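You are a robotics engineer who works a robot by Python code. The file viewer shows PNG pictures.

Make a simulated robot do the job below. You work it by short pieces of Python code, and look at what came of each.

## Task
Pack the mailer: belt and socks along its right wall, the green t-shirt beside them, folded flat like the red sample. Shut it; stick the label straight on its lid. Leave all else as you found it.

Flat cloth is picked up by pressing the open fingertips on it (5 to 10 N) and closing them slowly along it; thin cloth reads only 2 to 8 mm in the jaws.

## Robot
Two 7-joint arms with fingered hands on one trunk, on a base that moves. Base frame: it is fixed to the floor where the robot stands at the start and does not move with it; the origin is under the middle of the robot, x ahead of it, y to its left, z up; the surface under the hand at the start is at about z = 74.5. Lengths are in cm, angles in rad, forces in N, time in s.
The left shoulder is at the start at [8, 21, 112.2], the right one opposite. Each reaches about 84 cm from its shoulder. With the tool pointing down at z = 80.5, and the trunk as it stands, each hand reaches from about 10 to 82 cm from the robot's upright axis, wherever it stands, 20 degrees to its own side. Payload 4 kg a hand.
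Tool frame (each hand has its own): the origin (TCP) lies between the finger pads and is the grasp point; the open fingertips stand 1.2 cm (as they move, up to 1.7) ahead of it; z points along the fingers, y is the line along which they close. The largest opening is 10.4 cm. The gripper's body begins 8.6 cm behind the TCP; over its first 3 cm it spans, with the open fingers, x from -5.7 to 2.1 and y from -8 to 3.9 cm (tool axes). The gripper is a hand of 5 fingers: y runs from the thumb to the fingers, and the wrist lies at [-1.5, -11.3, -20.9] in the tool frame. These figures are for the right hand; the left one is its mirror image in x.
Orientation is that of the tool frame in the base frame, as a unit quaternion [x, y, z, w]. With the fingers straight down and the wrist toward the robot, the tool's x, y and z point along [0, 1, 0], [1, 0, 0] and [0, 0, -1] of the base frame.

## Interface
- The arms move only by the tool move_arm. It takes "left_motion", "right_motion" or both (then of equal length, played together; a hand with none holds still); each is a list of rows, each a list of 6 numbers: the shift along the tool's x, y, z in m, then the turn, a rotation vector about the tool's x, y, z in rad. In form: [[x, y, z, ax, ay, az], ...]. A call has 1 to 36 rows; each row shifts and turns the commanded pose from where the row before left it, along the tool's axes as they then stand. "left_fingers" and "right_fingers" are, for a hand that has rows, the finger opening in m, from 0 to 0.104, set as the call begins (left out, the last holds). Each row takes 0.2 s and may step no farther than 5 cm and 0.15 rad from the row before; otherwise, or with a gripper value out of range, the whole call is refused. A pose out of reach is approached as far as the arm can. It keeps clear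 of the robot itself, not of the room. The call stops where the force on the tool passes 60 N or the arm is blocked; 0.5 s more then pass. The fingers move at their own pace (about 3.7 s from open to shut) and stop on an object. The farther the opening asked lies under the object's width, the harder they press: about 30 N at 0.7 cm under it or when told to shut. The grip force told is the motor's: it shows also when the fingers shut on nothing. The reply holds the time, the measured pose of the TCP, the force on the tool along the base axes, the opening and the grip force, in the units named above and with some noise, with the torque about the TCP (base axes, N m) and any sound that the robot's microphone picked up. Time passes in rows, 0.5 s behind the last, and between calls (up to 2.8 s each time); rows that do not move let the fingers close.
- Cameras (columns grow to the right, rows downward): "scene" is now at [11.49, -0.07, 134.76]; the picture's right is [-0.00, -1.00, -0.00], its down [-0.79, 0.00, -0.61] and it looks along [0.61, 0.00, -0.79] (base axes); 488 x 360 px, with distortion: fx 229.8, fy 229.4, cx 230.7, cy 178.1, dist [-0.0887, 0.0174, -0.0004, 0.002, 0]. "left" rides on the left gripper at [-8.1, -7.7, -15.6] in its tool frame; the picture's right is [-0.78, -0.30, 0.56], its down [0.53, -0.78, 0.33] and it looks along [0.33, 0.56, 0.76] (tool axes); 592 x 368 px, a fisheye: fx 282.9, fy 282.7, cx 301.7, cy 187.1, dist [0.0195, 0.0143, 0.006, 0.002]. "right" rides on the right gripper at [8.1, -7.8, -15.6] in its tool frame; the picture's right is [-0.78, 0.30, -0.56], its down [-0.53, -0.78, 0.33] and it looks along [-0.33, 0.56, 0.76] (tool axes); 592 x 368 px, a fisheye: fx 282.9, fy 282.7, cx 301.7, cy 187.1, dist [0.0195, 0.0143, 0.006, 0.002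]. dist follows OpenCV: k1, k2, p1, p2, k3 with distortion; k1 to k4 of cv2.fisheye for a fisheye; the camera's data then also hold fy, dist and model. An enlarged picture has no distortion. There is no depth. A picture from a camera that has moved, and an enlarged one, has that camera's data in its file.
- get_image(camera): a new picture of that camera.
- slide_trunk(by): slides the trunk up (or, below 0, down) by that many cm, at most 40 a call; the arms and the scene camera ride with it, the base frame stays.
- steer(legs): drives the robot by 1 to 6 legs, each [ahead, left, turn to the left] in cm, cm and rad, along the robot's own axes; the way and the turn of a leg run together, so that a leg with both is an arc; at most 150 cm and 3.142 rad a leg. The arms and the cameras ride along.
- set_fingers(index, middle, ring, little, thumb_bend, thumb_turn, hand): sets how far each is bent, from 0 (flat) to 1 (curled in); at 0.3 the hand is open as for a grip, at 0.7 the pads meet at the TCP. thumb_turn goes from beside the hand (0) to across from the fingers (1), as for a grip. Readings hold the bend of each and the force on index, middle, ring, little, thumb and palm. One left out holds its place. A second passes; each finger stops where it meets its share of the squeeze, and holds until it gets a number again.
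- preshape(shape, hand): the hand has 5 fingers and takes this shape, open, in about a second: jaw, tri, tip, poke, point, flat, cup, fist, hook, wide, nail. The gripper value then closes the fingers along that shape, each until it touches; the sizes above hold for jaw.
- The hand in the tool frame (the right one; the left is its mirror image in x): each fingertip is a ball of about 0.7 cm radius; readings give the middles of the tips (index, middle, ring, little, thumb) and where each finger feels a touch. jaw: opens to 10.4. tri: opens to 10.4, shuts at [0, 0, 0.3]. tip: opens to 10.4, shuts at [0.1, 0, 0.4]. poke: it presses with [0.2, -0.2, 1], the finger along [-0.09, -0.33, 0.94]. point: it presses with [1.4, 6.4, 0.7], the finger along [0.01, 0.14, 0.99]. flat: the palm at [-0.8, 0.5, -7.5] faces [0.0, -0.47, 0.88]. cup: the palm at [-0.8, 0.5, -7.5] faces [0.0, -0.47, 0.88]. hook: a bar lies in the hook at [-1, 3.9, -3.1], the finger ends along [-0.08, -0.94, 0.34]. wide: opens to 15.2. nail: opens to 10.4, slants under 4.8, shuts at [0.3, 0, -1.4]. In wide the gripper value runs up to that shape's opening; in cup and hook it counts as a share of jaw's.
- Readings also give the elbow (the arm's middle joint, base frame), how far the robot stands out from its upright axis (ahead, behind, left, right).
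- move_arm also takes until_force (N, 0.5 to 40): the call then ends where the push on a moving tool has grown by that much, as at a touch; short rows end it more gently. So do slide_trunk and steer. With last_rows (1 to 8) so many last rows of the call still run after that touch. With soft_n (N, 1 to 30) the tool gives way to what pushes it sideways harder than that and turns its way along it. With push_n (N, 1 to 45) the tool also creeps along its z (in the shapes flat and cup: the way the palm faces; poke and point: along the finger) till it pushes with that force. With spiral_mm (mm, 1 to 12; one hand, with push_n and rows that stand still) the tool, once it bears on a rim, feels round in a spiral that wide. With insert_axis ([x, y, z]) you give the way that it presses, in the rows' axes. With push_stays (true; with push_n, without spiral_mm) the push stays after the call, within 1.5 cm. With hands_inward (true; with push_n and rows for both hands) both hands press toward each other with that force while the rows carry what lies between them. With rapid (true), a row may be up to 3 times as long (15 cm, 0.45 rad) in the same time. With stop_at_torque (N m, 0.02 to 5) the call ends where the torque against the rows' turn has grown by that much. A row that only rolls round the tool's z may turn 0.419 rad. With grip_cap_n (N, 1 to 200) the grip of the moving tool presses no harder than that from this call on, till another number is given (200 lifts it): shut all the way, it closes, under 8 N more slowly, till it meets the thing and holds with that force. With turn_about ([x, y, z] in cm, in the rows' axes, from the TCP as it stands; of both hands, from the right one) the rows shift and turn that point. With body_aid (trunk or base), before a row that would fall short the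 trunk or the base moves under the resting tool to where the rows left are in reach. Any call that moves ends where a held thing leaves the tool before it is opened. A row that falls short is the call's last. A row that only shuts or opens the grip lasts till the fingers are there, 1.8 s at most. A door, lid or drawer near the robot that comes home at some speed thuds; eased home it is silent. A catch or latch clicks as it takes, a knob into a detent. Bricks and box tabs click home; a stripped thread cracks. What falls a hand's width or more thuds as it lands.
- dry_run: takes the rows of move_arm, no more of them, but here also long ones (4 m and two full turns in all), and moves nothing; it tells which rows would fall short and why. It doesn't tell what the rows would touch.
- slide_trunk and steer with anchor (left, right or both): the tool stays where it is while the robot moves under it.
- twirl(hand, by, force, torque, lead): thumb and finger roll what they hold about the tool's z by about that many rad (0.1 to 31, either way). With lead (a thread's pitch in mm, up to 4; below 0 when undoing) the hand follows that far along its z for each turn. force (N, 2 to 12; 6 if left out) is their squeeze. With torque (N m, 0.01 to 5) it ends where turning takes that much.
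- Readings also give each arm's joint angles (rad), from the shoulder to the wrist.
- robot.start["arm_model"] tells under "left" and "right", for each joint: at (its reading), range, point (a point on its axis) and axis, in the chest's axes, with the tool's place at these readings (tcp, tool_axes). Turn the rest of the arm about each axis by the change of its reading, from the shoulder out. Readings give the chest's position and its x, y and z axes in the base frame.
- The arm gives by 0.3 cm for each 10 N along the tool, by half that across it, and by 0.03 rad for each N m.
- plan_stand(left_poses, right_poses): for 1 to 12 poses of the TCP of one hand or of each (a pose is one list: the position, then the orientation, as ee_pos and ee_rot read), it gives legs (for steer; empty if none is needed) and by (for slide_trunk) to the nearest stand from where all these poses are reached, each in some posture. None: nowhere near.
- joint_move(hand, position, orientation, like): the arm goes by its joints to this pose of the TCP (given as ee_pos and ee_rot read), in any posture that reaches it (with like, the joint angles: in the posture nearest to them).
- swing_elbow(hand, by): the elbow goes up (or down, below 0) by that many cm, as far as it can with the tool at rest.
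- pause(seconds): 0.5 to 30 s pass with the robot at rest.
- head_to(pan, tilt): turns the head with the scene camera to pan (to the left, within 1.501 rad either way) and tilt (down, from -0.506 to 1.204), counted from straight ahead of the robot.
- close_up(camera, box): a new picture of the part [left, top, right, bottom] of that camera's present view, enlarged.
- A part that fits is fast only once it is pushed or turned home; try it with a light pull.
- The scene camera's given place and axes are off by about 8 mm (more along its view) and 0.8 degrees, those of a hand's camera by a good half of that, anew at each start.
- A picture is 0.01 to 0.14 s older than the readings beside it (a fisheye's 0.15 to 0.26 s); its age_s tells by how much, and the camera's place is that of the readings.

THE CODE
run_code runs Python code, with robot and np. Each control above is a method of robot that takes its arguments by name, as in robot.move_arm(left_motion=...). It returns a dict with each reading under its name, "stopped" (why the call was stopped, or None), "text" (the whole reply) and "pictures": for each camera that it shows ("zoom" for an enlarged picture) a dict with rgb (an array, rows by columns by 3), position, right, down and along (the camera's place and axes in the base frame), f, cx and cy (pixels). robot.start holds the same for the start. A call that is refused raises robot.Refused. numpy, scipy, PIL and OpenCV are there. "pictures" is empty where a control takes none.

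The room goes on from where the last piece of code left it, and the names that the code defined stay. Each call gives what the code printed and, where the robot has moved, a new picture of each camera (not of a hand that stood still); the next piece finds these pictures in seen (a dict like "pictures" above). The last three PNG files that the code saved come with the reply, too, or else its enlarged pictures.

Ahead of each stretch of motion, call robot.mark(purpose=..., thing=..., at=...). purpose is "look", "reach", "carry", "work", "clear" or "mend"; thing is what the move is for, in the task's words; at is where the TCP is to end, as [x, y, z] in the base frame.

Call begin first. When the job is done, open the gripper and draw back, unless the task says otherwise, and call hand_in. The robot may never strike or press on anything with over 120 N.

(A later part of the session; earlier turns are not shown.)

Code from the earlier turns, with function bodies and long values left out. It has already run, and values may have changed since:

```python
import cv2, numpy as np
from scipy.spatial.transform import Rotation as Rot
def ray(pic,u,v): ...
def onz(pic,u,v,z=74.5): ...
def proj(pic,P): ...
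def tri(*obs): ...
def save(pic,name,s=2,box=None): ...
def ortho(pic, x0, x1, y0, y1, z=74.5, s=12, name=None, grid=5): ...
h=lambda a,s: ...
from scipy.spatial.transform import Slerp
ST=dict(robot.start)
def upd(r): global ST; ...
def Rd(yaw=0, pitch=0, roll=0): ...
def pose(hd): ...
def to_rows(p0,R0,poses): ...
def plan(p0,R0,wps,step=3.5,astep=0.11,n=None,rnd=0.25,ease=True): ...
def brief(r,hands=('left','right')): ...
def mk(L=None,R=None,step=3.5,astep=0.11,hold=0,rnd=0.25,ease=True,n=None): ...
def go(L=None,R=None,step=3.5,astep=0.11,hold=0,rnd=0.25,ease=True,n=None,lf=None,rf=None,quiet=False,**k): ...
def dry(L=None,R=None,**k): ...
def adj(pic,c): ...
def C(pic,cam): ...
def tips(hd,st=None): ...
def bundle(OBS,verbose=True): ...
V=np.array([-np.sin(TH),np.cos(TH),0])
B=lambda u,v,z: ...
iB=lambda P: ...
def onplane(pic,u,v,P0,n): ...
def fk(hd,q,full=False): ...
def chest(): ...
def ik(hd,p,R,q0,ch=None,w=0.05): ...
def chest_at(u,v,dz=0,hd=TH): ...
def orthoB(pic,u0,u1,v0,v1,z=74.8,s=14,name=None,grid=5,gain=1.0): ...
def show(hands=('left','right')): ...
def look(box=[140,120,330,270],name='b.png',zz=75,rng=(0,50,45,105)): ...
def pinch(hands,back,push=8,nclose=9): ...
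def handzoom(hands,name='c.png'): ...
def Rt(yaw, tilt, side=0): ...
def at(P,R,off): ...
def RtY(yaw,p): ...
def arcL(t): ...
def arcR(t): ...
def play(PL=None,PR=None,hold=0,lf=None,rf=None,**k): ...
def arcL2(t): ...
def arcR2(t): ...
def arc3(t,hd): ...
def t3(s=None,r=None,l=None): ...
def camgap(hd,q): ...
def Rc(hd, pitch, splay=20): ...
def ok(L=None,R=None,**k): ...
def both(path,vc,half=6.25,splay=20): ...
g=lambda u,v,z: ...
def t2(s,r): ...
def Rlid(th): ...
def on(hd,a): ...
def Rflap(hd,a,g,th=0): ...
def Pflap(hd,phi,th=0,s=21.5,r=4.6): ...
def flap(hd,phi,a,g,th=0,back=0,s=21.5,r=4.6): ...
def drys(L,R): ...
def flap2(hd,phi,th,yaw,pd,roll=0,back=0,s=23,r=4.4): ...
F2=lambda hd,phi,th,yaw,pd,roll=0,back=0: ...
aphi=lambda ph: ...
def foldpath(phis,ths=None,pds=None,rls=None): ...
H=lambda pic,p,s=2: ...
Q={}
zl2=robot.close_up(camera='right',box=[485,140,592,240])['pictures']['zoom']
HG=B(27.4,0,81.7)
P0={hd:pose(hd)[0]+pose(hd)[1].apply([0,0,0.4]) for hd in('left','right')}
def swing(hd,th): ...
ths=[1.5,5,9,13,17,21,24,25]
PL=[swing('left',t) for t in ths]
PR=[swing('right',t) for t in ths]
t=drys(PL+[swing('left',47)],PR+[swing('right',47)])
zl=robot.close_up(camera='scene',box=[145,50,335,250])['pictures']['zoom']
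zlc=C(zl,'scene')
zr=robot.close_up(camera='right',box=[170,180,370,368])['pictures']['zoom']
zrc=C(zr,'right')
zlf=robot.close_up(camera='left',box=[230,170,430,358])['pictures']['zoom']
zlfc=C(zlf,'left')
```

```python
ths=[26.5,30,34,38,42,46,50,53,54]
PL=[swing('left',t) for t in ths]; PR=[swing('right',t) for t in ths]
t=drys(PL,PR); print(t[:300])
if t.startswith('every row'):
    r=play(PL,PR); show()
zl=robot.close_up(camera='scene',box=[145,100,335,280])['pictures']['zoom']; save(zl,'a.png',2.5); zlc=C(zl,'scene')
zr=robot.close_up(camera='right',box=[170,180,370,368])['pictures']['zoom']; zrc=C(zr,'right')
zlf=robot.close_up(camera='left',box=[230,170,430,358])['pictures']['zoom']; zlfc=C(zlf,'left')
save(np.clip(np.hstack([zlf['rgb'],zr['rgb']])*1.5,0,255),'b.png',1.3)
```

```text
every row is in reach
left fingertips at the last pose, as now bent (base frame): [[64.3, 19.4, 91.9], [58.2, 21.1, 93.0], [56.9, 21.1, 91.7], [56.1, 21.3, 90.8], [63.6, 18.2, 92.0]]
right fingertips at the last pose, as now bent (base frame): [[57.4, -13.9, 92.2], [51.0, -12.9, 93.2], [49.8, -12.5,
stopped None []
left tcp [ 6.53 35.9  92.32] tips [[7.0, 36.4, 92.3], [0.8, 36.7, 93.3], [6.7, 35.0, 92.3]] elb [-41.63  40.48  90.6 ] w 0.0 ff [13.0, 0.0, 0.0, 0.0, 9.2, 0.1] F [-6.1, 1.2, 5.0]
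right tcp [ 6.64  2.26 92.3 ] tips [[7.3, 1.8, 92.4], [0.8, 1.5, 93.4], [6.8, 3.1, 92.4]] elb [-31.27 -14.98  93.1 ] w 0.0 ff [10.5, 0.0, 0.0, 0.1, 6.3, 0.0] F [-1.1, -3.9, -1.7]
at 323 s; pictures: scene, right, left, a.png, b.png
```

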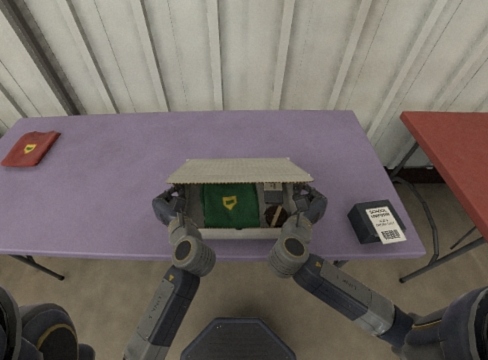

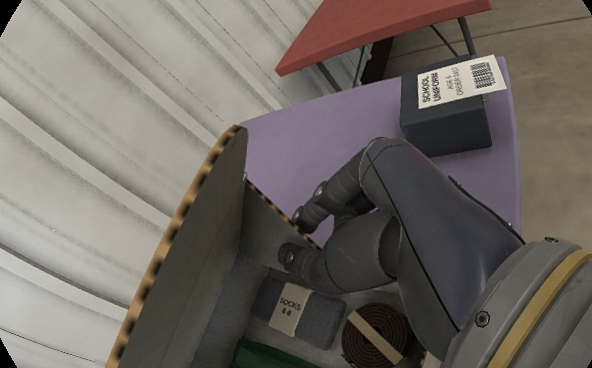

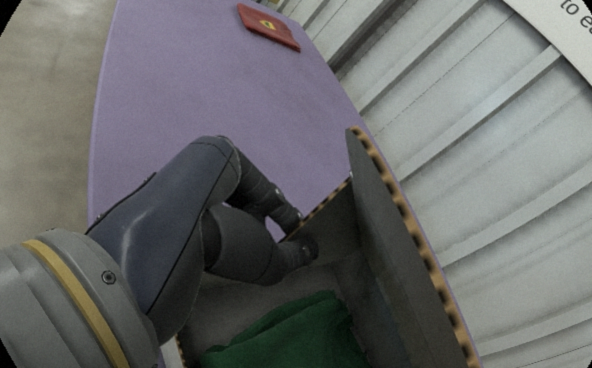

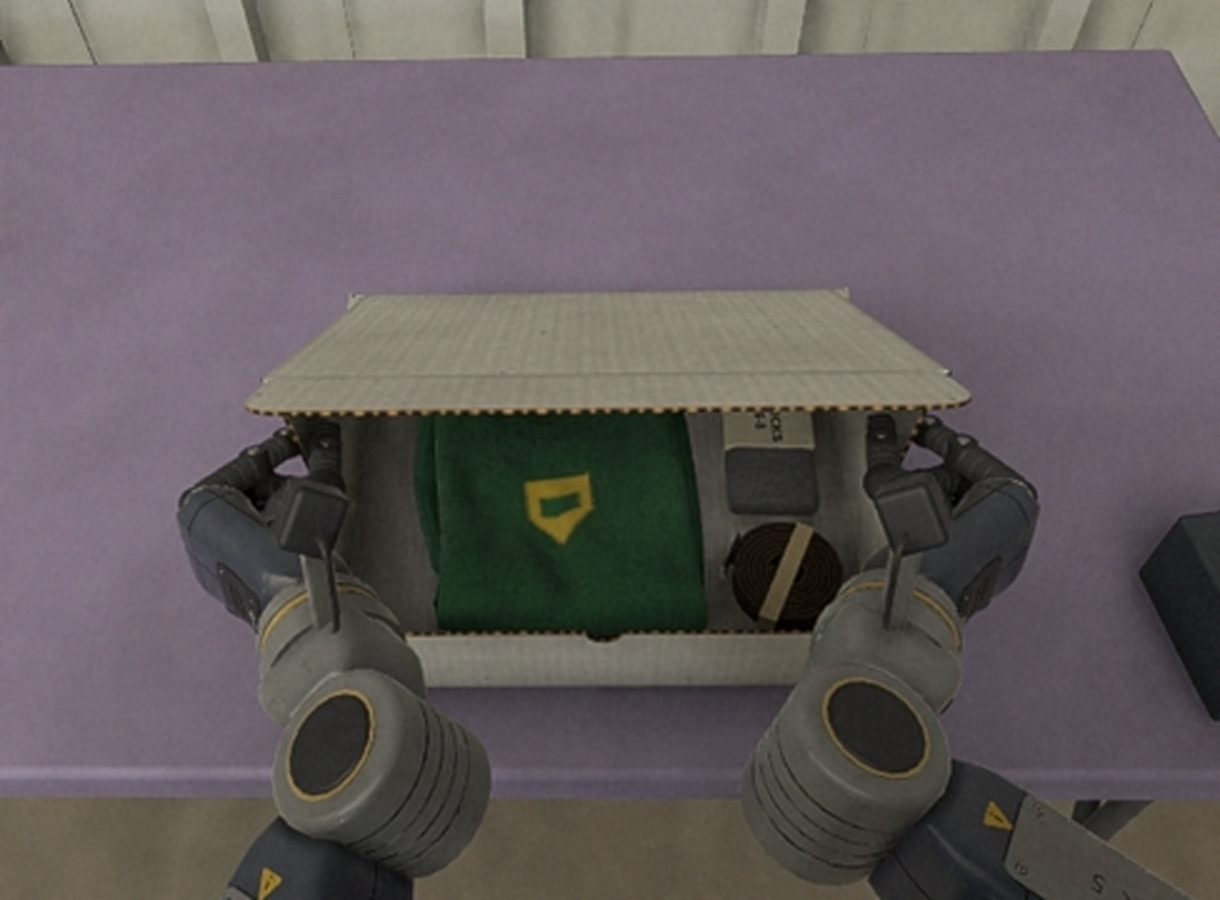

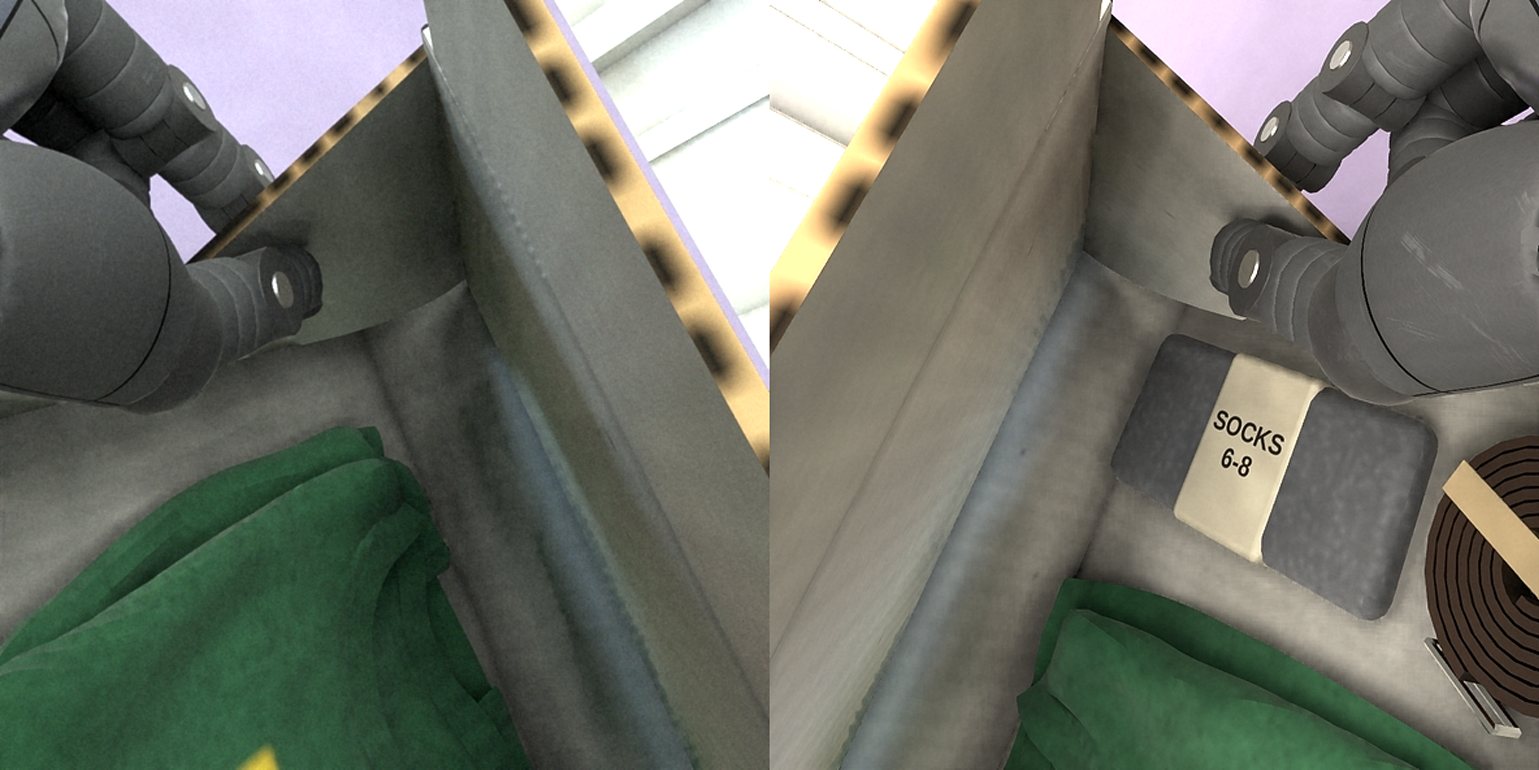

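```python
p,R=pose('right')
robot.mark(purpose='clear',thing="the mailer's right flap",at=(p+R.apply([0,1,-10])).tolist())
r=go(R=[(p+R.apply([0,0.9,0]),R)],n=4,rf=4,quiet=True); show(['right'])
zr=robot.close_up(camera='right',box=[170,180,370,368])['pictures']['zoom']; save(np.clip(zr['rgb']*1.5,0,255),'b.png',1.3)
show(['left'])
```

```text
right tcp [ 6.77  1.6  91.92] tips [[7.5, -1.7, 91.4], [2.0, 1.1, 92.8], [6.6, 4.4, 92.1]] elb [-31.4  -15.82  93.5 ] w 4.47 ff [0.1, 0.1, 0.0, 0.0, 0.0, 0.1] F [1.0, 3.9, -2.0]
left tcp [ 6.5  35.6  92.16] tips [[7.0, 35.8, 92.2], [0.8, 36.4, 93.2], [6.6, 34.5, 92.1]] elb [-41.53  40.5   90.6 ] w 0.0 ff [10.0, 0.0, 0.0, 0.1, 9.9, 0.1] F [-6.0, -3.3, 6.3]
at 324 s; pictures: scene, right, b.png
```

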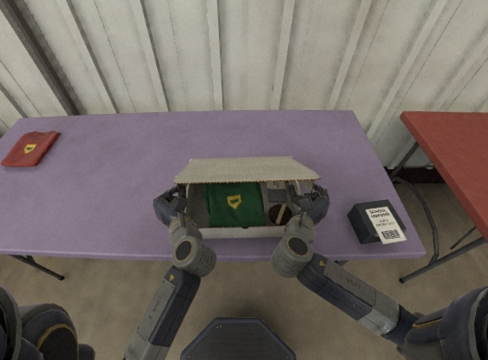

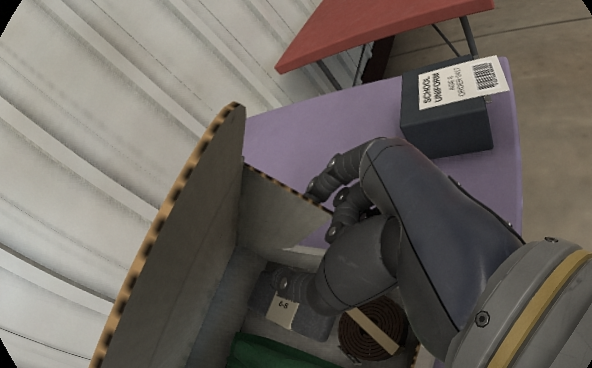

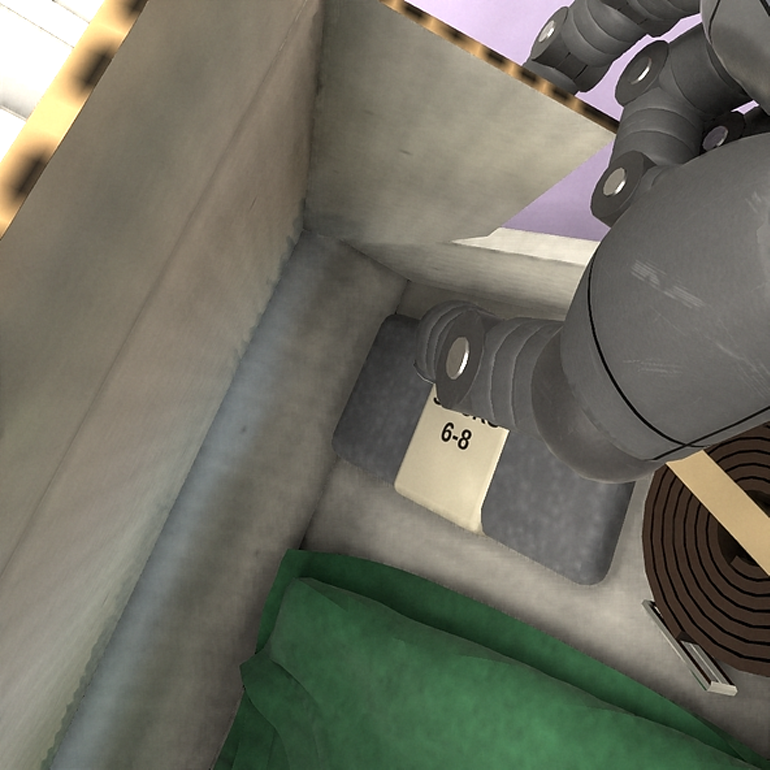

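```python
z1=robot.close_up(camera='right',box=[235,205,335,285])['pictures']['zoom']; save(np.clip(z1['rgb']*1.5,0,255),'a.png',1.8); z1c=C(z1,'right')
zl=robot.close_up(camera='scene',box=[155,140,335,260])['pictures']['zoom']; save(zl,'b.png',2.5); zlc=C(zl,'scene')
z2=robot.close_up(camera='left',box=[200,160,400,348])['pictures']['zoom']; save(np.clip(z2['rgb']*1.8,0,255),'c.png',1.5); z2c=C(z2,'left')
```

```text
at 324 s; pictures: a.png, b.png, c.png
```

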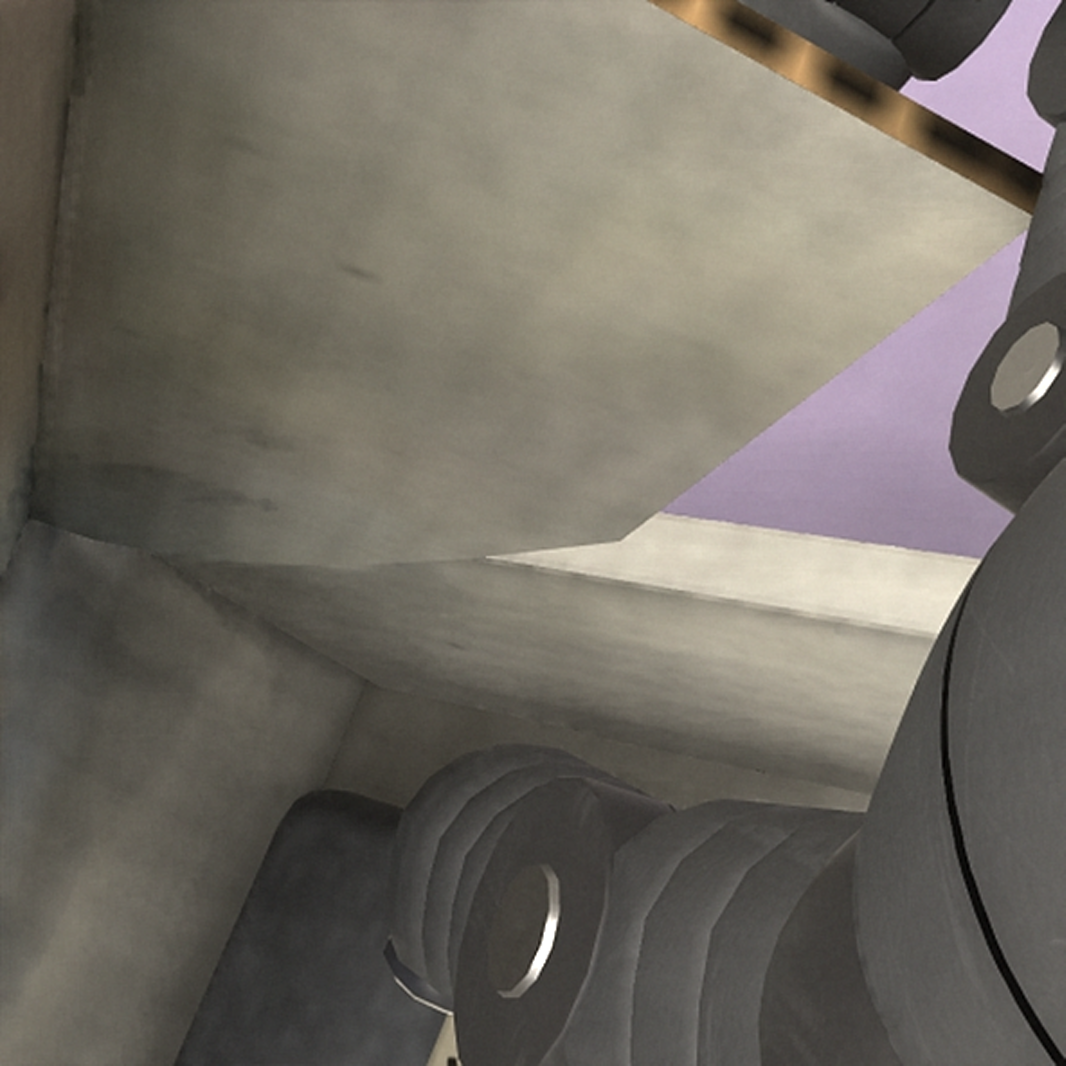

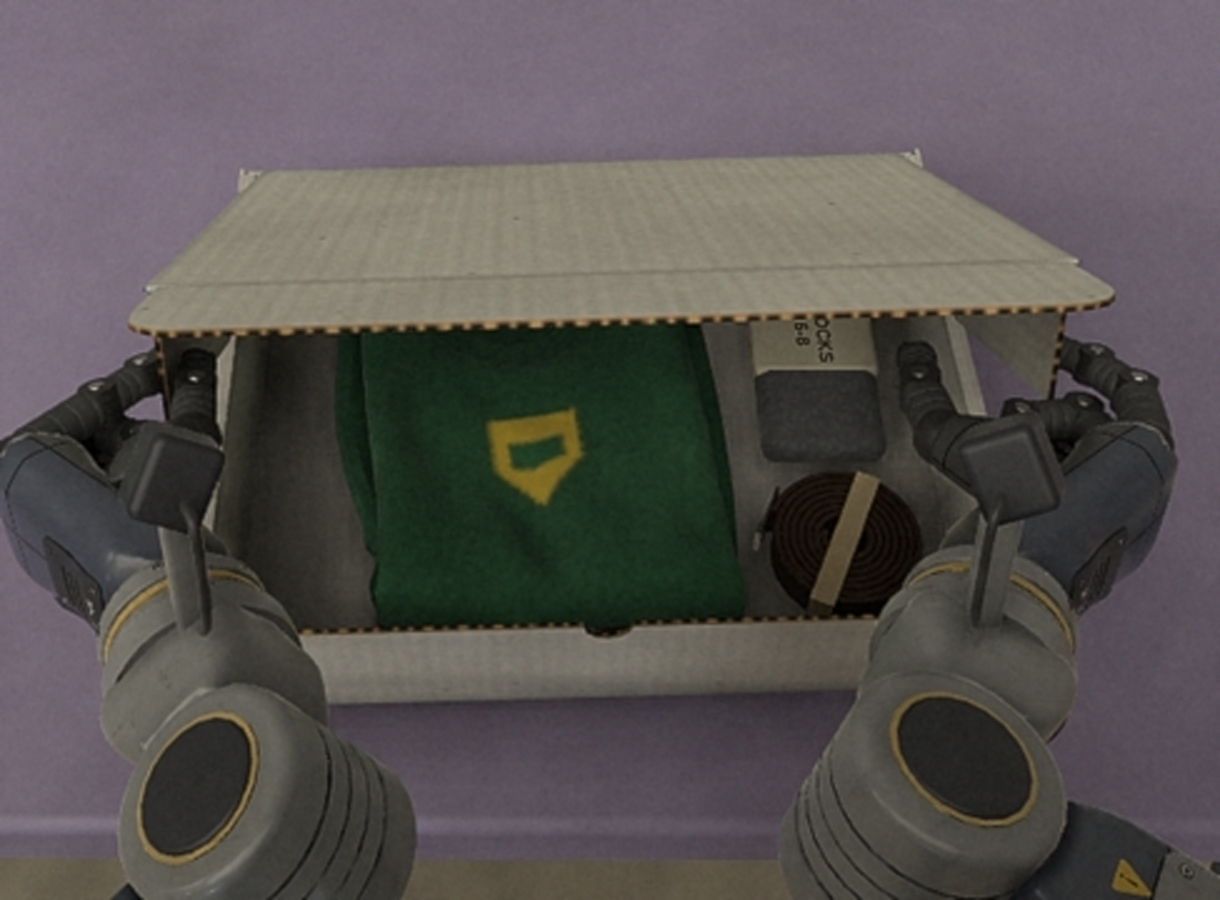

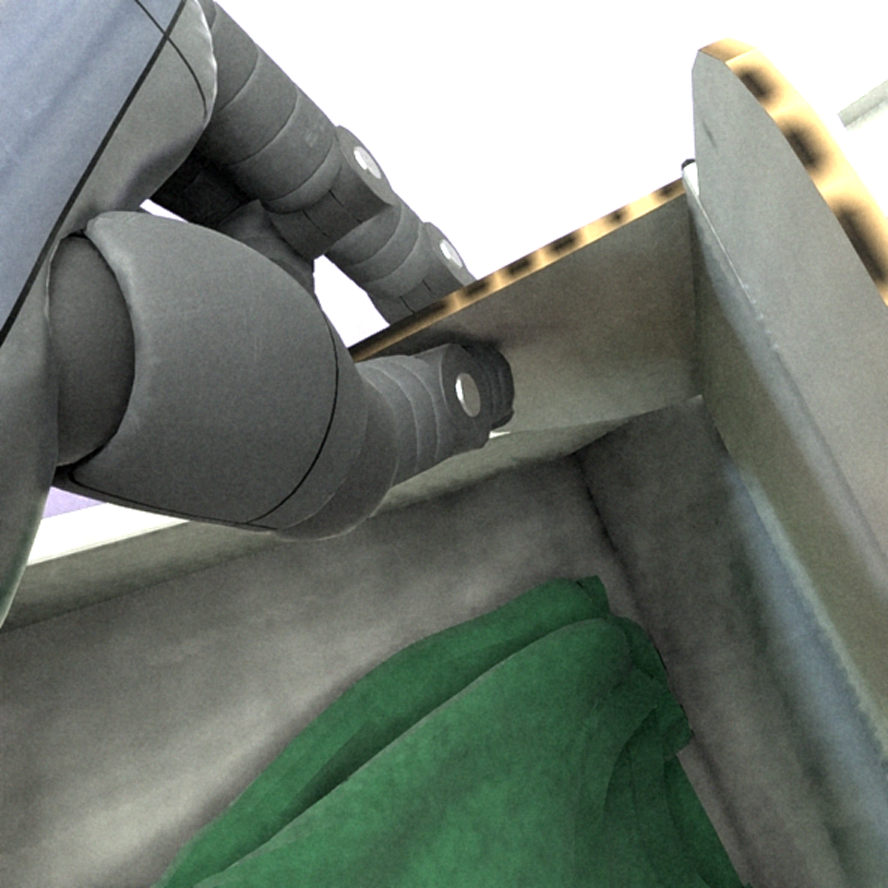

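```python
p,R=pose('right')
Rp=RtY(12,30)
sl=Slerp([0,1],Rot.concatenate([R,Rp]))
WR=[(p+R.apply([0,0,-9]),R),(B(-6.5,3,100),sl(0.3)),(B(-5,10,108),sl(0.75)),(B(2.0,16.5,107.5),Rp)]
# clearance of the right hand's camera and fingertips from the tuck flap's edge and from the left hand's camera
lc=pose('left')[0]+pose('left')[1].apply([-8.1,-7.7,-15.6])
for pp,RRr in plan(p,R,WR):
    cam=iB(pp+RRr.apply([8.1,-7.8,-15.6])); it=iB(pp+RRr.apply([0,2.5,0.4])); tt=iB(pp+RRr.apply([0,-2.5,0.4]))
    print(iB(pp).round(1),'cam',cam.round(0),'d_edge',round(np.hypot(cam[0]-0.9,cam[2]-103),1),round(min(np.hypot(it[0]-0.9,it[2]-103),np.hypot(tt[0]-0.9,tt[2]-103)),1),'d_lcam',round(np.linalg.norm(cam-iB(lc)),1))
print(ok(R=WR))
```

```text
[ 5.2  1.3 92.5] cam [ -8.   6. 106.] d_edge 9.2 11.3 d_lcam 25.4
[ 2.2  0.7 93.5] cam [-11.   5. 107.] d_edge 12.4 9.5 d_lcam 26.3
[-0.5  0.3 94.6] cam [-14.   5. 108.] d_edge 15.2 8.4 d_lcam 27.3
[-2.2  0.5 95.6] cam [-15.   5. 109.] d_edge 17.3 8.0 d_lcam 27.6
[-3.3  1.  96.6] cam [-16.   6. 110.] d_edge 18.6 7.2 d_lcam 27.4
[-4.2  1.6 97.6] cam [-18.   7. 110.] d_edge 19.9 6.6 d_lcam 27.2
[-5.2  2.2 98.6] cam [-19.   8. 111.] d_edge 21.2 6.3 d_lcam 27.2
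[-6.   2.8 99.6] cam [-20.   8. 112.] d_edge 22.4 6.2 d_lcam 27.1
[ -6.3   3.6 100.6] cam [-20.   9. 113.] d_edge 23.1 5.9 d_lcam 26.8
[ -6.2   4.4 101.6] cam [-20.  10. 114.] d_edge 23.5 5.4 d_lcam 26.3
[ -6.    5.3 102.7] cam [-20.  11. 114.] d_edge 23.9 5.1 d_lcam 25.8
[ -5.8   6.2 103.7] cam [-20.  12. 115.] d_edge 24.3 5.0 d_lcam 25.3
[ -5.6   7.1 104.7] cam [-20.  13. 116.] d_edge 24.7 5.2 d_lcam 25.0
[ -5.4   8.  105.8] cam [-20.  14. 117.] d_edge 25.1 5.6 d_lcam 24.7
[ -5.2   8.9 106.8] cam [-20.  15. 117.] d_edge 25.5 6.2 d_lcam 24.5
[ -4.7  10.  107.6] cam [-20.  16. 118.] d_edge 25.6 6.6 d_lcam 23.9
[ -3.6  11.3 107.9] cam [-19.  17. 118.] d_edge 24.9 6.3 d_lcam 22.8
[ -2.1  12.7 107.8] cam [-18.  18. 118.] d_edge 23.7 5.7 d_lcam 21.0
[ -0.4  14.2 107.7] cam [-16.  19. 118.] d_edge 22.4 4.4 d_lcam 19.3
[  1.2  15.7 107.6] cam [-15.  21. 117.] d_edge 21.1 3.4 d_lcam 17.6
[  2.   16.5 107.5] cam [-14.  21. 117.] d_edge 20.5 3.0 d_lcam 16.8
right hand would fall short: row 7, 8, 12, 13, 14, 15, 16, 17 (row 7: joint 3, 6 at its end (1 is at the shoulder); short by 0.8 cm and 0.052 rad; another posture of the arm reaches the last pose; with body_aid the robot looks for a place from which the rows are in reach)
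right fingertips at the last pose, as now bent (base frame): [[58.3, 1.3, 109.0], [52.5, 0.6, 111.5], [51.8, -1.1, 112.2], [51.4, -2.3, 112.8], [52.9, 1.4, 105.8]]
False
at 324 s; pictures: scene
```

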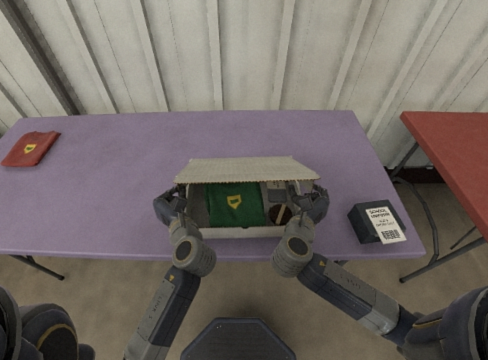

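```python
def chk(hd,W,ch=None,q=None):
    q=np.array(ST[hd+'_joint angles']) if q is None else q
    for p,R in W:
        q,e,pts=ik(hd,p,R,q,ch); print('  ',hd[0],iB(p).round(1),q.round(2),round(e,2),'elb',iB(pts[3]).round(0),'wr',iB(pts[5]).round(0),'gap',round(camgap(hd,q),1))
    return q
p,R=pose('right')
R1=RtY(65,40); sl=Slerp([0,1],Rot.concatenate([R,R1]))
WR=[(p+R.apply([0,0,-7]),R),(B(0,-6,98),sl(0.3)),(B(4,-5,105),sl(0.7)),(B(5.5,6,104),R1)]
W2=[(B(5,8,100),R1),(B(-1,12,92),RtY(45,40)),(B(-4.5,16,83.3),RtY(25,40)),(B(-4,16,80),RtY(25,50)),(B(-2.5,16,79.5),RtY(25,60)),(B(-1,16,84),RtY(25,60))]
chk('right',WR+W2)
print(drys(None,WR+W2)[:300])
p,R=pose('left'); R2=RtY(-50,20); sl=Slerp([0,1],Rot.concatenate([R,R2]))
WL=[(p+R.apply([0,0,-7]),R),(B(0,45,98),sl(0.3)),(B(14,42,100),sl(0.8)),(B(26,20,88),R2),(B(26,18,83),R2)]
chk('left',WL)
print(drys(WL,None)[:300])
```

```text
r [ 0.3  0.3 94.2] [ 1.4   0.63 -2.45  2.17 -0.87 -1.69  2.98] 0.0 elb [-32. -20.  96.] wr [-21.   8. 101.] gap 11.5
   r [-0. -6. 98.] [ 1.87  1.16 -2.51  2.23 -1.18 -0.86  3.  ] 1.52 elb [-43. -28. 109.] wr [-23.  -7. 100.] gap 11.5
   r [  4.  -5. 105.] [ 1.84  0.96 -1.65  1.89 -0.75  0.63  2.17] 0.0 elb [-42. -24. 103.] wr [-13. -22. 107.] gap 11.5
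   r [  5.5   6.  104. ] [ 1.31  1.18 -1.51  1.77 -0.83  0.79  1.99] 0.0 elb [-29. -29. 108.] wr [ -2. -15. 113.] gap 11.4
   r [  5.   8. 100.] [ 1.31  1.09 -1.61  1.77 -0.89  0.73  1.93] 0.0 elb [-29. -28. 106.] wr [ -3. -13. 109.] gap 11.5
   r [-1. 12. 92.] [ 1.82  0.73 -2.2   2.09 -1.83  0.35  2.37] 0.0 elb [-41. -21.  98.] wr [-16.  -5. 101.] gap 11.5
   r [-4.5 16.  83.3] [ 0.99  0.9  -2.57  1.98 -0.97 -1.1   1.85] 1.41 elb [-21. -22. 103.] wr [-23.   6.  93.] gap 11.5
   r [-4. 16. 80.] [ 0.95  0.78 -2.57  1.73 -1.22 -1.12  2.04] 3.55 elb [-22. -20.  99.] wr [-22.   7.  87.] gap 11.5
   r [-2.5 16.  79.5] [ 1.06  0.63 -2.57  1.43 -1.7  -1.15  2.38] 3.18 elb [-26. -18.  96.] wr [-21.   6.  80.] gap 11.5
   r [-1. 16. 84.] [ 1.13  0.74 -2.57  1.65 -1.62 -1.06  2.26] 1.72 elb [-26. -21.  99.] wr [-20.   5.  85.] gap 11.5
right hand would fall short: row 2, 3, 4, 5, 6, 7, 8, 9, 10 (row 2: joint 3, 7 at its end (1 is at the shoulder); short by 4.9 cm and 0.471 rad; another posture of the arm reaches the last pose; with body_aid the robot looks for a place from which the rows are in reach)
right fingertips at the last 
   l [-0.  36.9 94.4] [ 0.1  -0.46 -0.6   2.14 -1.31 -1.02  2.57] 0.0 elb [-49.  40.  93.] wr [-22.  29. 101.] gap 11.5
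   l [-0. 45. 98.] [-0.88 -0.92  0.7   2.29 -0.73 -0.45  2.33] 0.0 elb [-51.  59. 103.] wr [-23.  47. 103.] gap 11.5
   l [ 14.  42. 100.] [-1.83 -1.15  1.64  1.68 -1.43  0.57  2.8 ] 0.0 elb [-29.  68. 107.] wr [ -1.  56. 111.] gap 11.5
   l [26. 20. 88.] [-1.87 -0.21  1.57  1.64 -2.15  0.37  2.2 ] 17.31 elb [-34.  47.  90.] wr [-6. 38. 94.] gap 11.5
   l [26. 18. 83.] [-1.87 -0.09  1.57  1.55 -2.17  0.34  2.07] 17.44 elb [-35.  44.  90.] wr [-6. 35. 91.] gap 11.5
left hand would fall short: row 4, 5 (row 4: joint 1, 2 at its end (1 is at the shoulder); short by 26.7 cm and 0.436 rad; another posture of the arm reaches the last pose; with body_aid the robot looks for a place from which the rows are in reach)
left fingertips at the last pose, as now bent (base
at 324 s; pictures: scene
```

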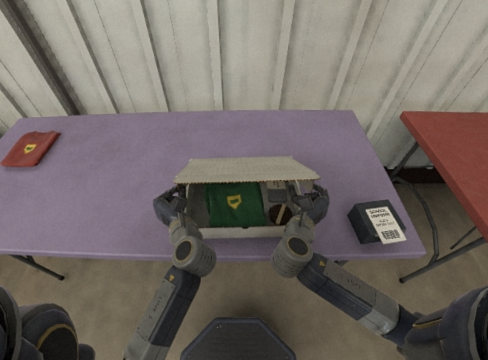

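```python
def track(hd,W,q=None,p0=None,ch=None,every=3,**k):
    q=np.array(ST[hd+'_joint angles']) if q is None else q
    p0=p0 or pose(hd); PP=plan(*p0,W,**k)
    for i,(p,R) in enumerate(PP):
        q,e,pts=ik(hd,p,R,q,ch)
        if i%every==0 or i==len(PP)-1: print('  ',hd[0],i,iB(p).round(1),q.round(2),round(e,2),'elb',iB(pts[3]).round(0),'wr',iB(pts[5]).round(0),'gap',round(camgap(hd,q),1))
    return q
p,R=pose('right')
R1=RtY(62,35)
WR=[(p+R.apply([0,0.5,-5]),R),(B(0,-5,93),Rflap('right',60,40)),(B(3,-7,98),Rflap('right',25,48)),(B(5,-3,103.5),Slerp([0,1],Rot.concatenate([Rflap('right',25,48),R1]))(0.55)),(B(6,6,103),R1)]
q=track('right',WR)
W2=[(B(5,8,99.5),R1),(B(-1,12,92),RtY(45,35)),(B(-4.5,15,83.3),RtY(25,35)),(B(-4,15,80),RtY(25,45)),(B(-2.5,15,79.5),RtY(25,50)),(B(-1,15,84),RtY(25,50))]
track('right',W2,q,WR[-1])
print(ok(R=WR)); print(drys(None,WR+W2)[:300])
```

```text
r 0 [ 5.2  1.1 92.4] [ 1.33  0.51 -2.23  2.   -0.84 -1.53  2.91] 0.0 elb [-32. -17.  94.] wr [-17.   9.  99.] gap 11.5
   r 3 [ 1.3 -1.9 93.3] [ 1.47  0.82 -2.39  2.23 -0.65 -1.49  2.85] 0.0 elb [-33. -24. 100.] wr [-20.   3. 102.] gap 11.5
   r 6 [ 0.3 -4.7 93.3] [ 1.54  1.17 -2.29  2.33 -0.28 -1.23  2.68] 0.0 elb [-35. -29. 109.] wr [-20.  -3. 105.] gap 11.5
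   r 9 [ 1.5 -6.  95.5] [ 1.57  1.56 -2.17  2.28 -0.02 -0.71  2.61] 0.0 elb [-36. -31. 121.] wr [-18. -10. 109.] gap 11.5
   r 12 [ 2.9 -6.8 98. ] [ 1.5   1.89 -2.12  2.12  0.11 -0.19  2.59] 0.0 elb [-34. -29. 130.] wr [-14. -16. 113.] gap 11.5
   r 15 [  3.8  -5.5 100.1] [ 1.55  1.81 -2.03  2.06 -0.06 -0.02  2.44] 0.0 elb [-35. -30. 128.] wr [-13. -17. 113.] gap 11.5
   r 18 [  4.5  -4.  102.1] [ 1.56  1.72 -1.93  1.99 -0.19  0.17  2.28] 0.0 elb [-36. -31. 125.] wr [-11. -18. 114.] gap 11.5
   r 21 [  5.2  -1.6 103.4] [ 1.51  1.63 -1.84  1.92 -0.29  0.34  2.11] 0.0 elb [-34. -31. 122.] wr [ -8. -18. 114.] gap 11.5
   r 24 [  5.6   2.6 103.2] [ 1.39  1.55 -1.79  1.86 -0.39  0.45  1.93] 0.0 elb [-31. -31. 119.] wr [ -5. -16. 114.] gap 11.5
   r 27 [  6.   6. 103.] [ 1.27  1.5  -1.75  1.8  -0.46  0.55  1.79] 0.0 elb [-27. -30. 118.] wr [ -3. -14. 114.] gap 11.5
   r 0 [  5.6   6.8 101.6] [ 1.26  1.47 -1.78  1.81 -0.48  0.52  1.78] 0.0 elb [-27. -30. 117.] wr [ -3. -13. 112.] gap 11.5
   r 3 [ 0.9 10.7 94.3] [ 1.32  1.33 -2.09  2.06 -0.6  -0.01  1.69] 0.0 elb [-28. -30. 113.] wr [-12.  -7. 105.] gap 11.5
   r 6 [-3.  13.7 87. ] [ 1.41  0.95 -2.47  2.1  -0.83 -0.54  1.55] 0.0 elb [-31. -26. 104.] wr [-20.   1.  98.] gap 11.5
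   r 9 [-3.7 15.  80.7] [ 1.1   0.84 -2.57  1.84 -1.13 -0.94  1.94] 2.62 elb [-24. -23. 101.] wr [-21.   5.  90.] gap 11.5
   r 12 [-1. 15. 84.] [ 1.2   0.83 -2.57  1.82 -1.37 -0.92  2.07] 0.98 elb [-27. -23. 101.] wr [-21.   4.  89.] gap 11.5
right hand would fall short: row 13 (row 13: the arm would meet the robot's body; short by 0.7 cm and 0.087 rad; another posture of the arm reaches the last pose; with body_aid the robot looks for a place from which the rows are in reach)
right fingertips at the last pose, as now bent (base frame): [[58.9, -7.5, 104.8], [55.6, -12.6, 106.7], [56.4, -14.2, 107.4], [57.0, -15.4, 107.9], [55.6, -11.3, 101.1]]
False
right hand would fall short: row 3, 8, 9, 10, 11 (row 3: the arm would meet the robot's body; short by 0.9 cm and 0.087 rad; another posture of the arm reaches the last pose; with body_aid the robot looks for a place from which the rows are in reach)
right fingertips at the last pose, as now bent (b
at 324 s; pictures: scene
```

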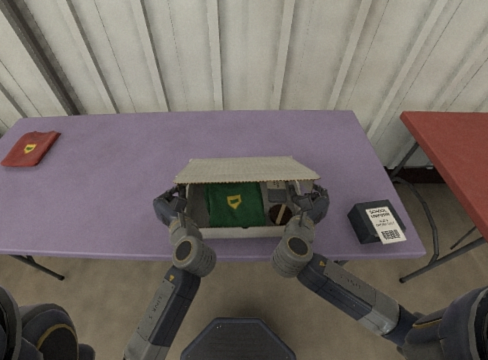

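```python
qn=np.array([0.6,0.6,-0.8,1.8,1.2,-1.0,-0.5])
for Rr,nm in((RtY(62,35),'62,35'),(RtY(70,25),'70,25'),(RtY(50,25),'50,25')):
    print(nm); q=chk('right',[(B(6,6,103),Rr)],q=qn)
q=chk('right',[(B(6,6,103),RtY(62,30))],q=qn); qT=q.copy()
W2=[(B(5,8,99.5),RtY(62,30)),(B(-1,12,92),RtY(45,30)),(B(-4.5,15,83.3),RtY(30,30)),(B(-4,15,80),RtY(30,40)),(B(-2.5,15,79.5),RtY(30,48)),(B(-1,15,84),RtY(30,48))]
track('right',W2,q,(B(6,6,103),RtY(62,30)))
def jpath(hd,q0,q1,n=10,extra=[[0,2.5,0.4],[0,-2.5,0.4],[8.1,-7.8,-15.6]]):
    c,A=chest()
    for f in np.linspace(0,1,n+1):
        q=q0+(q1-q0)*f; P,M=fk(hd,q); P=A@P+c; M=A@M
        print(round(f,1),iB(P).round(1),[iB(P+M@np.array(e)).round(0).tolist() for e in extra],round(camgap(hd,q),1))
p,R=pose('right')
q0=track('right',[(p+R.apply([0,0.5,-5]),R),(B(0,-7,94),Rflap('right',72,30))],every=20)
jpath('right',q0,qT)
```

```text
62,35
   r [  6.   6. 103.] [ 0.9   0.59 -0.69  1.8   1.49 -1.41 -0.79] 0.0 elb [-25. -14.  94.] wr [ -3. -14. 114.] gap 9.9
70,25
   r [  6.   6. 103.] [ 0.83  0.79 -0.73  1.69  1.52 -1.52 -0.77] 0.0 elb [-21. -17.  98.] wr [  1. -12. 117.] gap 9.5
50,25
   r [  6.   6. 103.] [ 0.9   0.65 -0.77  1.96  1.2  -1.39 -0.45] 0.0 elb [-25. -15.  95.] wr [ -5. -10. 117.] gap 11.1
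   r [  6.   6. 103.] [ 0.89  0.66 -0.72  1.8   1.45 -1.43 -0.72] 0.0 elb [-24. -16.  95.] wr [ -2. -13. 115.] gap 10.1
   r 0 [  5.6   6.8 101.6] [ 0.9   0.61 -0.75  1.82  1.42 -1.42 -0.74] 0.0 elb [-25. -15.  94.] wr [ -3. -12. 114.] gap 10.0
   r 3 [ 0.8 10.8 94.3] [ 1.    0.03 -0.82  2.08  0.97 -1.37 -0.86] 0.0 elb [-35.  -2.  90.] wr [-11.  -6. 107.] gap 9.8
   r 6 [-3.3 14.  86.1] [ 0.86 -0.62 -0.61  2.11  0.75 -1.02 -1.29] 0.0 elb [-47.  12.  96.] wr [-19.   1.  99.] gap 10.6
   r 9 [-3.5 15.  80.2] [ 0.84 -0.7  -0.44  1.81  1.34 -0.88 -1.92] 0.0 elb [-48.  14.  98.] wr [-22.   2.  88.] gap 11.2
   r 12 [-1. 15. 84.] [ 0.88 -0.65 -0.5   1.83  1.4  -0.9  -1.9 ] 0.0 elb [-47.  13.  97.] wr [-20.   2.  90.] gap 11.1
   r 0 [ 5.5  1.2 92.3] [ 1.32  0.5  -2.21  1.99 -0.84 -1.52  2.9 ] 0.0 elb [-32. -17.  94.] wr [-16.   9.  99.] gap 11.5
   r 5 [-0. -7. 94.] [ 1.61  1.05 -2.42  2.3  -0.56 -1.37  2.89] 0.0 elb [-36. -28. 106.] wr [-21.  -2. 103.] gap 11.5
0.0 [ 0. -7. 94.] [[1.0, -9.0, 94.0], [-0.0, -5.0, 94.0], [-11.0, -3.0, 109.0]] 11.5
0.1 [ 1.7 -7.4 92.2] [[3.0, -10.0, 92.0], [1.0, -5.0, 92.0], [-8.0, -1.0, 108.0]] 11.5
0.2 [ 2.9 -7.2 90.8] [[4.0, -9.0, 91.0], [2.0, -5.0, 90.0], [-4.0, 1.0, 107.0]] 11.5
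0.3 [ 3.7 -6.3 89.9] [[6.0, -8.0, 90.0], [2.0, -4.0, 89.0], [-2.0, 2.0, 106.0]] 11.5
0.4 [ 4.2 -4.9 89.7] [[6.0, -6.0, 89.0], [2.0, -3.0, 89.0], [-1.0, 3.0, 106.0]] 11.5
0.5 [ 4.4 -2.9 90.2] [[7.0, -4.0, 90.0], [2.0, -2.0, 90.0], [-1.0, 4.0, 107.0]] 11.5
0.6 [ 4.6 -0.8 91.4] [[7.0, -1.0, 91.0], [2.0, -0.0, 91.0], [-2.0, 5.0, 108.0]] 11.5
0.7 [ 4.7  1.4 93.3] [[7.0, 2.0, 93.0], [2.0, 1.0, 93.0], [-4.0, 4.0, 110.0]] 11.5
0.8 [ 5.   3.4 95.9] [[7.0, 5.0, 96.0], [3.0, 2.0, 95.0], [-6.0, 3.0, 112.0]] 11.5
0.9 [ 5.5  5.  99.2] [[7.0, 7.0, 100.0], [4.0, 3.0, 98.0], [-7.0, 0.0, 113.0]] 11.2
1.0 [  6.   6. 103.] [[7.0, 8.0, 104.0], [5.0, 4.0, 101.0], [-8.0, -3.0, 113.0]] 10.1
at 324 s; pictures: none, as the robot has not moved
```

```python
print(iB(ST['chest position']))
for ub,dz in((-53.6,7.5),(-53.6,2.5)):
    ch=chest_at(ub,19.4,dz); print('stand',ub,dz)
    q=chk('right',[(B(3,-9,104),RtY(45,30))],ch=ch,q=qn)
    W2=[(B(3,8,104),RtY(40,30)),(B(-1,16,92),RtY(30,30)),(B(-4.5,22,83.3),RtY(20,35)),(B(-4,22,80),RtY(20,45)),(B(-2.5,22,79.5),RtY(20,55)),(B(-1,22,84),RtY(20,55))]
    track('right',W2,q,(B(3,-9,104),RtY(45,30)),ch=ch,every=4)
    for tv,yw,pt in((24,-25,35),(22,-30,30)):
        Rl=RtY(yw,pt); chk('left',[(at(B(25.5,tv,82),Rl,[-1.4,6.4,0.7]),Rl),(at(B(25.5,tv,82),Rl,[-0.2,-0.2,1]),Rl)],ch=ch,q=np.array([0.5,0.9,-0.6,0.9,1.2,-1,-0.3]))
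```

```text
[-41.76  19.67 119.69]
stand -53.6 7.5
   r [  3.  -9. 104.] [ 0.95  0.85 -0.59  1.44  1.45 -1.37 -0.82] 0.0 elb [-34. -20.  99.] wr [-10. -24. 116.] gap 9.9
   r 0 [  3.   -7.4 104. ] [ 0.93  0.83 -0.61  1.49  1.42 -1.35 -0.78] 0.0 elb [-34. -19.  98.] wr [-10. -23. 116.] gap 10.2
   r 4 [  3.    5.7 103.9] [ 0.75  0.73 -0.73  1.75  1.07 -1.16 -0.39] 0.0 elb [-33. -15.  96.] wr [-11.  -9. 116.] gap 11.5
   r 8 [ 0.1 13.8 95.3] [ 0.63  0.36 -0.88  1.88  0.54 -0.94 -0.21] 0.0 elb [-39.  -8.  91.] wr [-16.   2. 108.] gap 11.5
   r 12 [-3.7 20.7 85. ] [ 0.55 -0.06 -1.02  1.74 -0.21 -0.48  0.16] 0.0 elb [-49.  -1.  90.] wr [-23.  11.  96.] gap 11.5
   r 16 [-2.5 22.  80.5] [ 0.98 -0.27 -1.2   1.33 -0.41  0.35  0.14] 0.0 elb [-52.   4.  91.] wr [-24.  13.  83.] gap 11.5
   r 18 [-1. 22. 84.] [ 1.04 -0.23 -1.31  1.43 -0.4   0.23  0.16] 0.0 elb [-51.   4.  91.] wr [-23.  12.  87.] gap 11.5
   l [21.  27.7 78.9] [ 0.01  0.75 -0.21  0.52  1.63 -0.32 -1.58] 0.0 elb [-27.  41.  97.] wr [ 2. 38. 90.] gap 11.5
   l [25.2 24.4 82.9] [-0.09  0.97 -0.15  0.27  1.69 -0.29 -1.65] 0.0 elb [-22.  39. 101.] wr [ 7. 35. 94.] gap 11.5
   l [21.1 26.2 79.4] [ 0.04  0.84 -0.39  0.46  1.5  -0.38 -1.33] 0.0 elb [-25.  42.  98.] wr [ 4. 38. 92.] gap 11.5
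   l [25.3 22.3 83. ] [-0.12  1.13 -0.2   0.03  1.69 -0.36 -1.65] 0.03 elb [-20.  38. 105.] wr [ 8. 34. 95.] gap 11.5
stand -53.6 2.5
   r [  3.  -9. 104.] [ 0.93  0.97 -0.56  1.45  1.48 -1.41 -0.71] 0.0 elb [-32. -21.  96.] wr [-10. -24. 116.] gap 10.2
   r 0 [  3.   -7.4 104. ] [ 0.91  0.95 -0.57  1.49  1.45 -1.39 -0.67] 0.0 elb [-32. -21.  96.] wr [-10. -23. 116.] gap 10.4
   r 4 [  3.    5.7 103.9] [ 0.73  0.88 -0.71  1.76  1.11 -1.21 -0.27] 0.0 elb [-30. -17.  94.] wr [-11.  -9. 116.] gap 11.5
   r 8 [ 0.1 13.8 95.3] [ 0.62  0.53 -0.89  1.94  0.56 -1.05 -0.03] 0.0 elb [-35. -11.  88.] wr [-16.   2. 108.] gap 11.5
   r 12 [-3.7 20.7 85. ] [ 0.48  0.04 -1.01  1.87 -0.22 -0.67  0.25] 0.0 elb [-47.  -3.  85.] wr [-23.  11.  96.] gap 11.5
   r 16 [-2.5 22.  80.5] [ 0.89 -0.29 -1.15  1.52 -0.57  0.2   0.31] 0.0 elb [-53.   4.  86.] wr [-24.  13.  83.] gap 11.5
   r 18 [-1. 22. 84.] [ 0.99 -0.22 -1.32  1.6  -0.55  0.07  0.33] 0.0 elb [-51.   3.  86.] wr [-23.  12.  87.] gap 11.5
   l [21.  27.7 78.9] [ 0.2   0.77 -0.65  0.74  1.31 -0.26 -0.92] 0.0 elb [-27.  46.  92.] wr [ 2. 38. 90.] gap 11.5
   l [25.2 24.4 82.9] [ 0.06  0.96 -0.62  0.53  1.33 -0.25 -0.87] 0.0 elb [-22.  43.  96.] wr [ 7. 35. 94.] gap 11.5
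   l [21.1 26.2 79.4] [ 0.17  0.86 -0.64  0.68  1.25 -0.4  -0.85] 0.0 elb [-25.  45.  94.] wr [ 4. 38. 92.] gap 11.5
   l [25.3 22.3 83. ] [-0.01  1.06 -0.57  0.39  1.36 -0.37 -0.95] 0.0 elb [-20.  41.  99.] wr [ 8. 34. 95.] gap 11.5
at 324 s; pictures: none, as the robot has not moved
```

```python
robot.mark(purpose='clear',thing="the mailer's right flap",at=B(-5.2,1.6,92).tolist())
r=upd(robot.steer(legs=[[-12,0,0]],anchor='left')); print(r['stopped'],ST['robot x, y, heading'],iB(ST['chest position'])); show()
print(ST['left_joint angles'],ST['right_joint angles'])
zl=robot.close_up(camera='scene',box=[165,115,325,225])['pictures']['zoom']; save(zl,'b.png',2.5); zlc=C(zl,'scene')
```

```text
None [1.25, 15.86, -0.213] [-53.49  19.67 119.69]
left tcp [ 6.71 35.61 92.02] tips [[7.2, 35.8, 92.1], [1.0, 36.4, 93.1], [6.8, 34.6, 92.1]] elb [-39.85  43.21  90.3 ] w 0.0 ff [9.6, 0.0, 0.0, 0.0, 9.6, 0.0] F [-7.4, 0.2, 4.4]
right tcp [-4.98  1.61 91.86] tips [[-4.2, -1.0, 91.4], [-9.7, 1.1, 92.6], [-5.1, 4.4, 92.1]] elb [-43.15 -15.77  93.5 ] w 3.94 ff [0.0, 0.1, 0.0, 0.0, 0.0, 0.0] F [0.5, -0.5, -2.3]
[0.197, 0.26, -0.716, 1.588, -0.929, -1.147, 2.613] [1.285, 0.473, -2.154, 1.955, -0.848, -1.492, 2.885]
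at 327 s; pictures: scene, right, b.png
```

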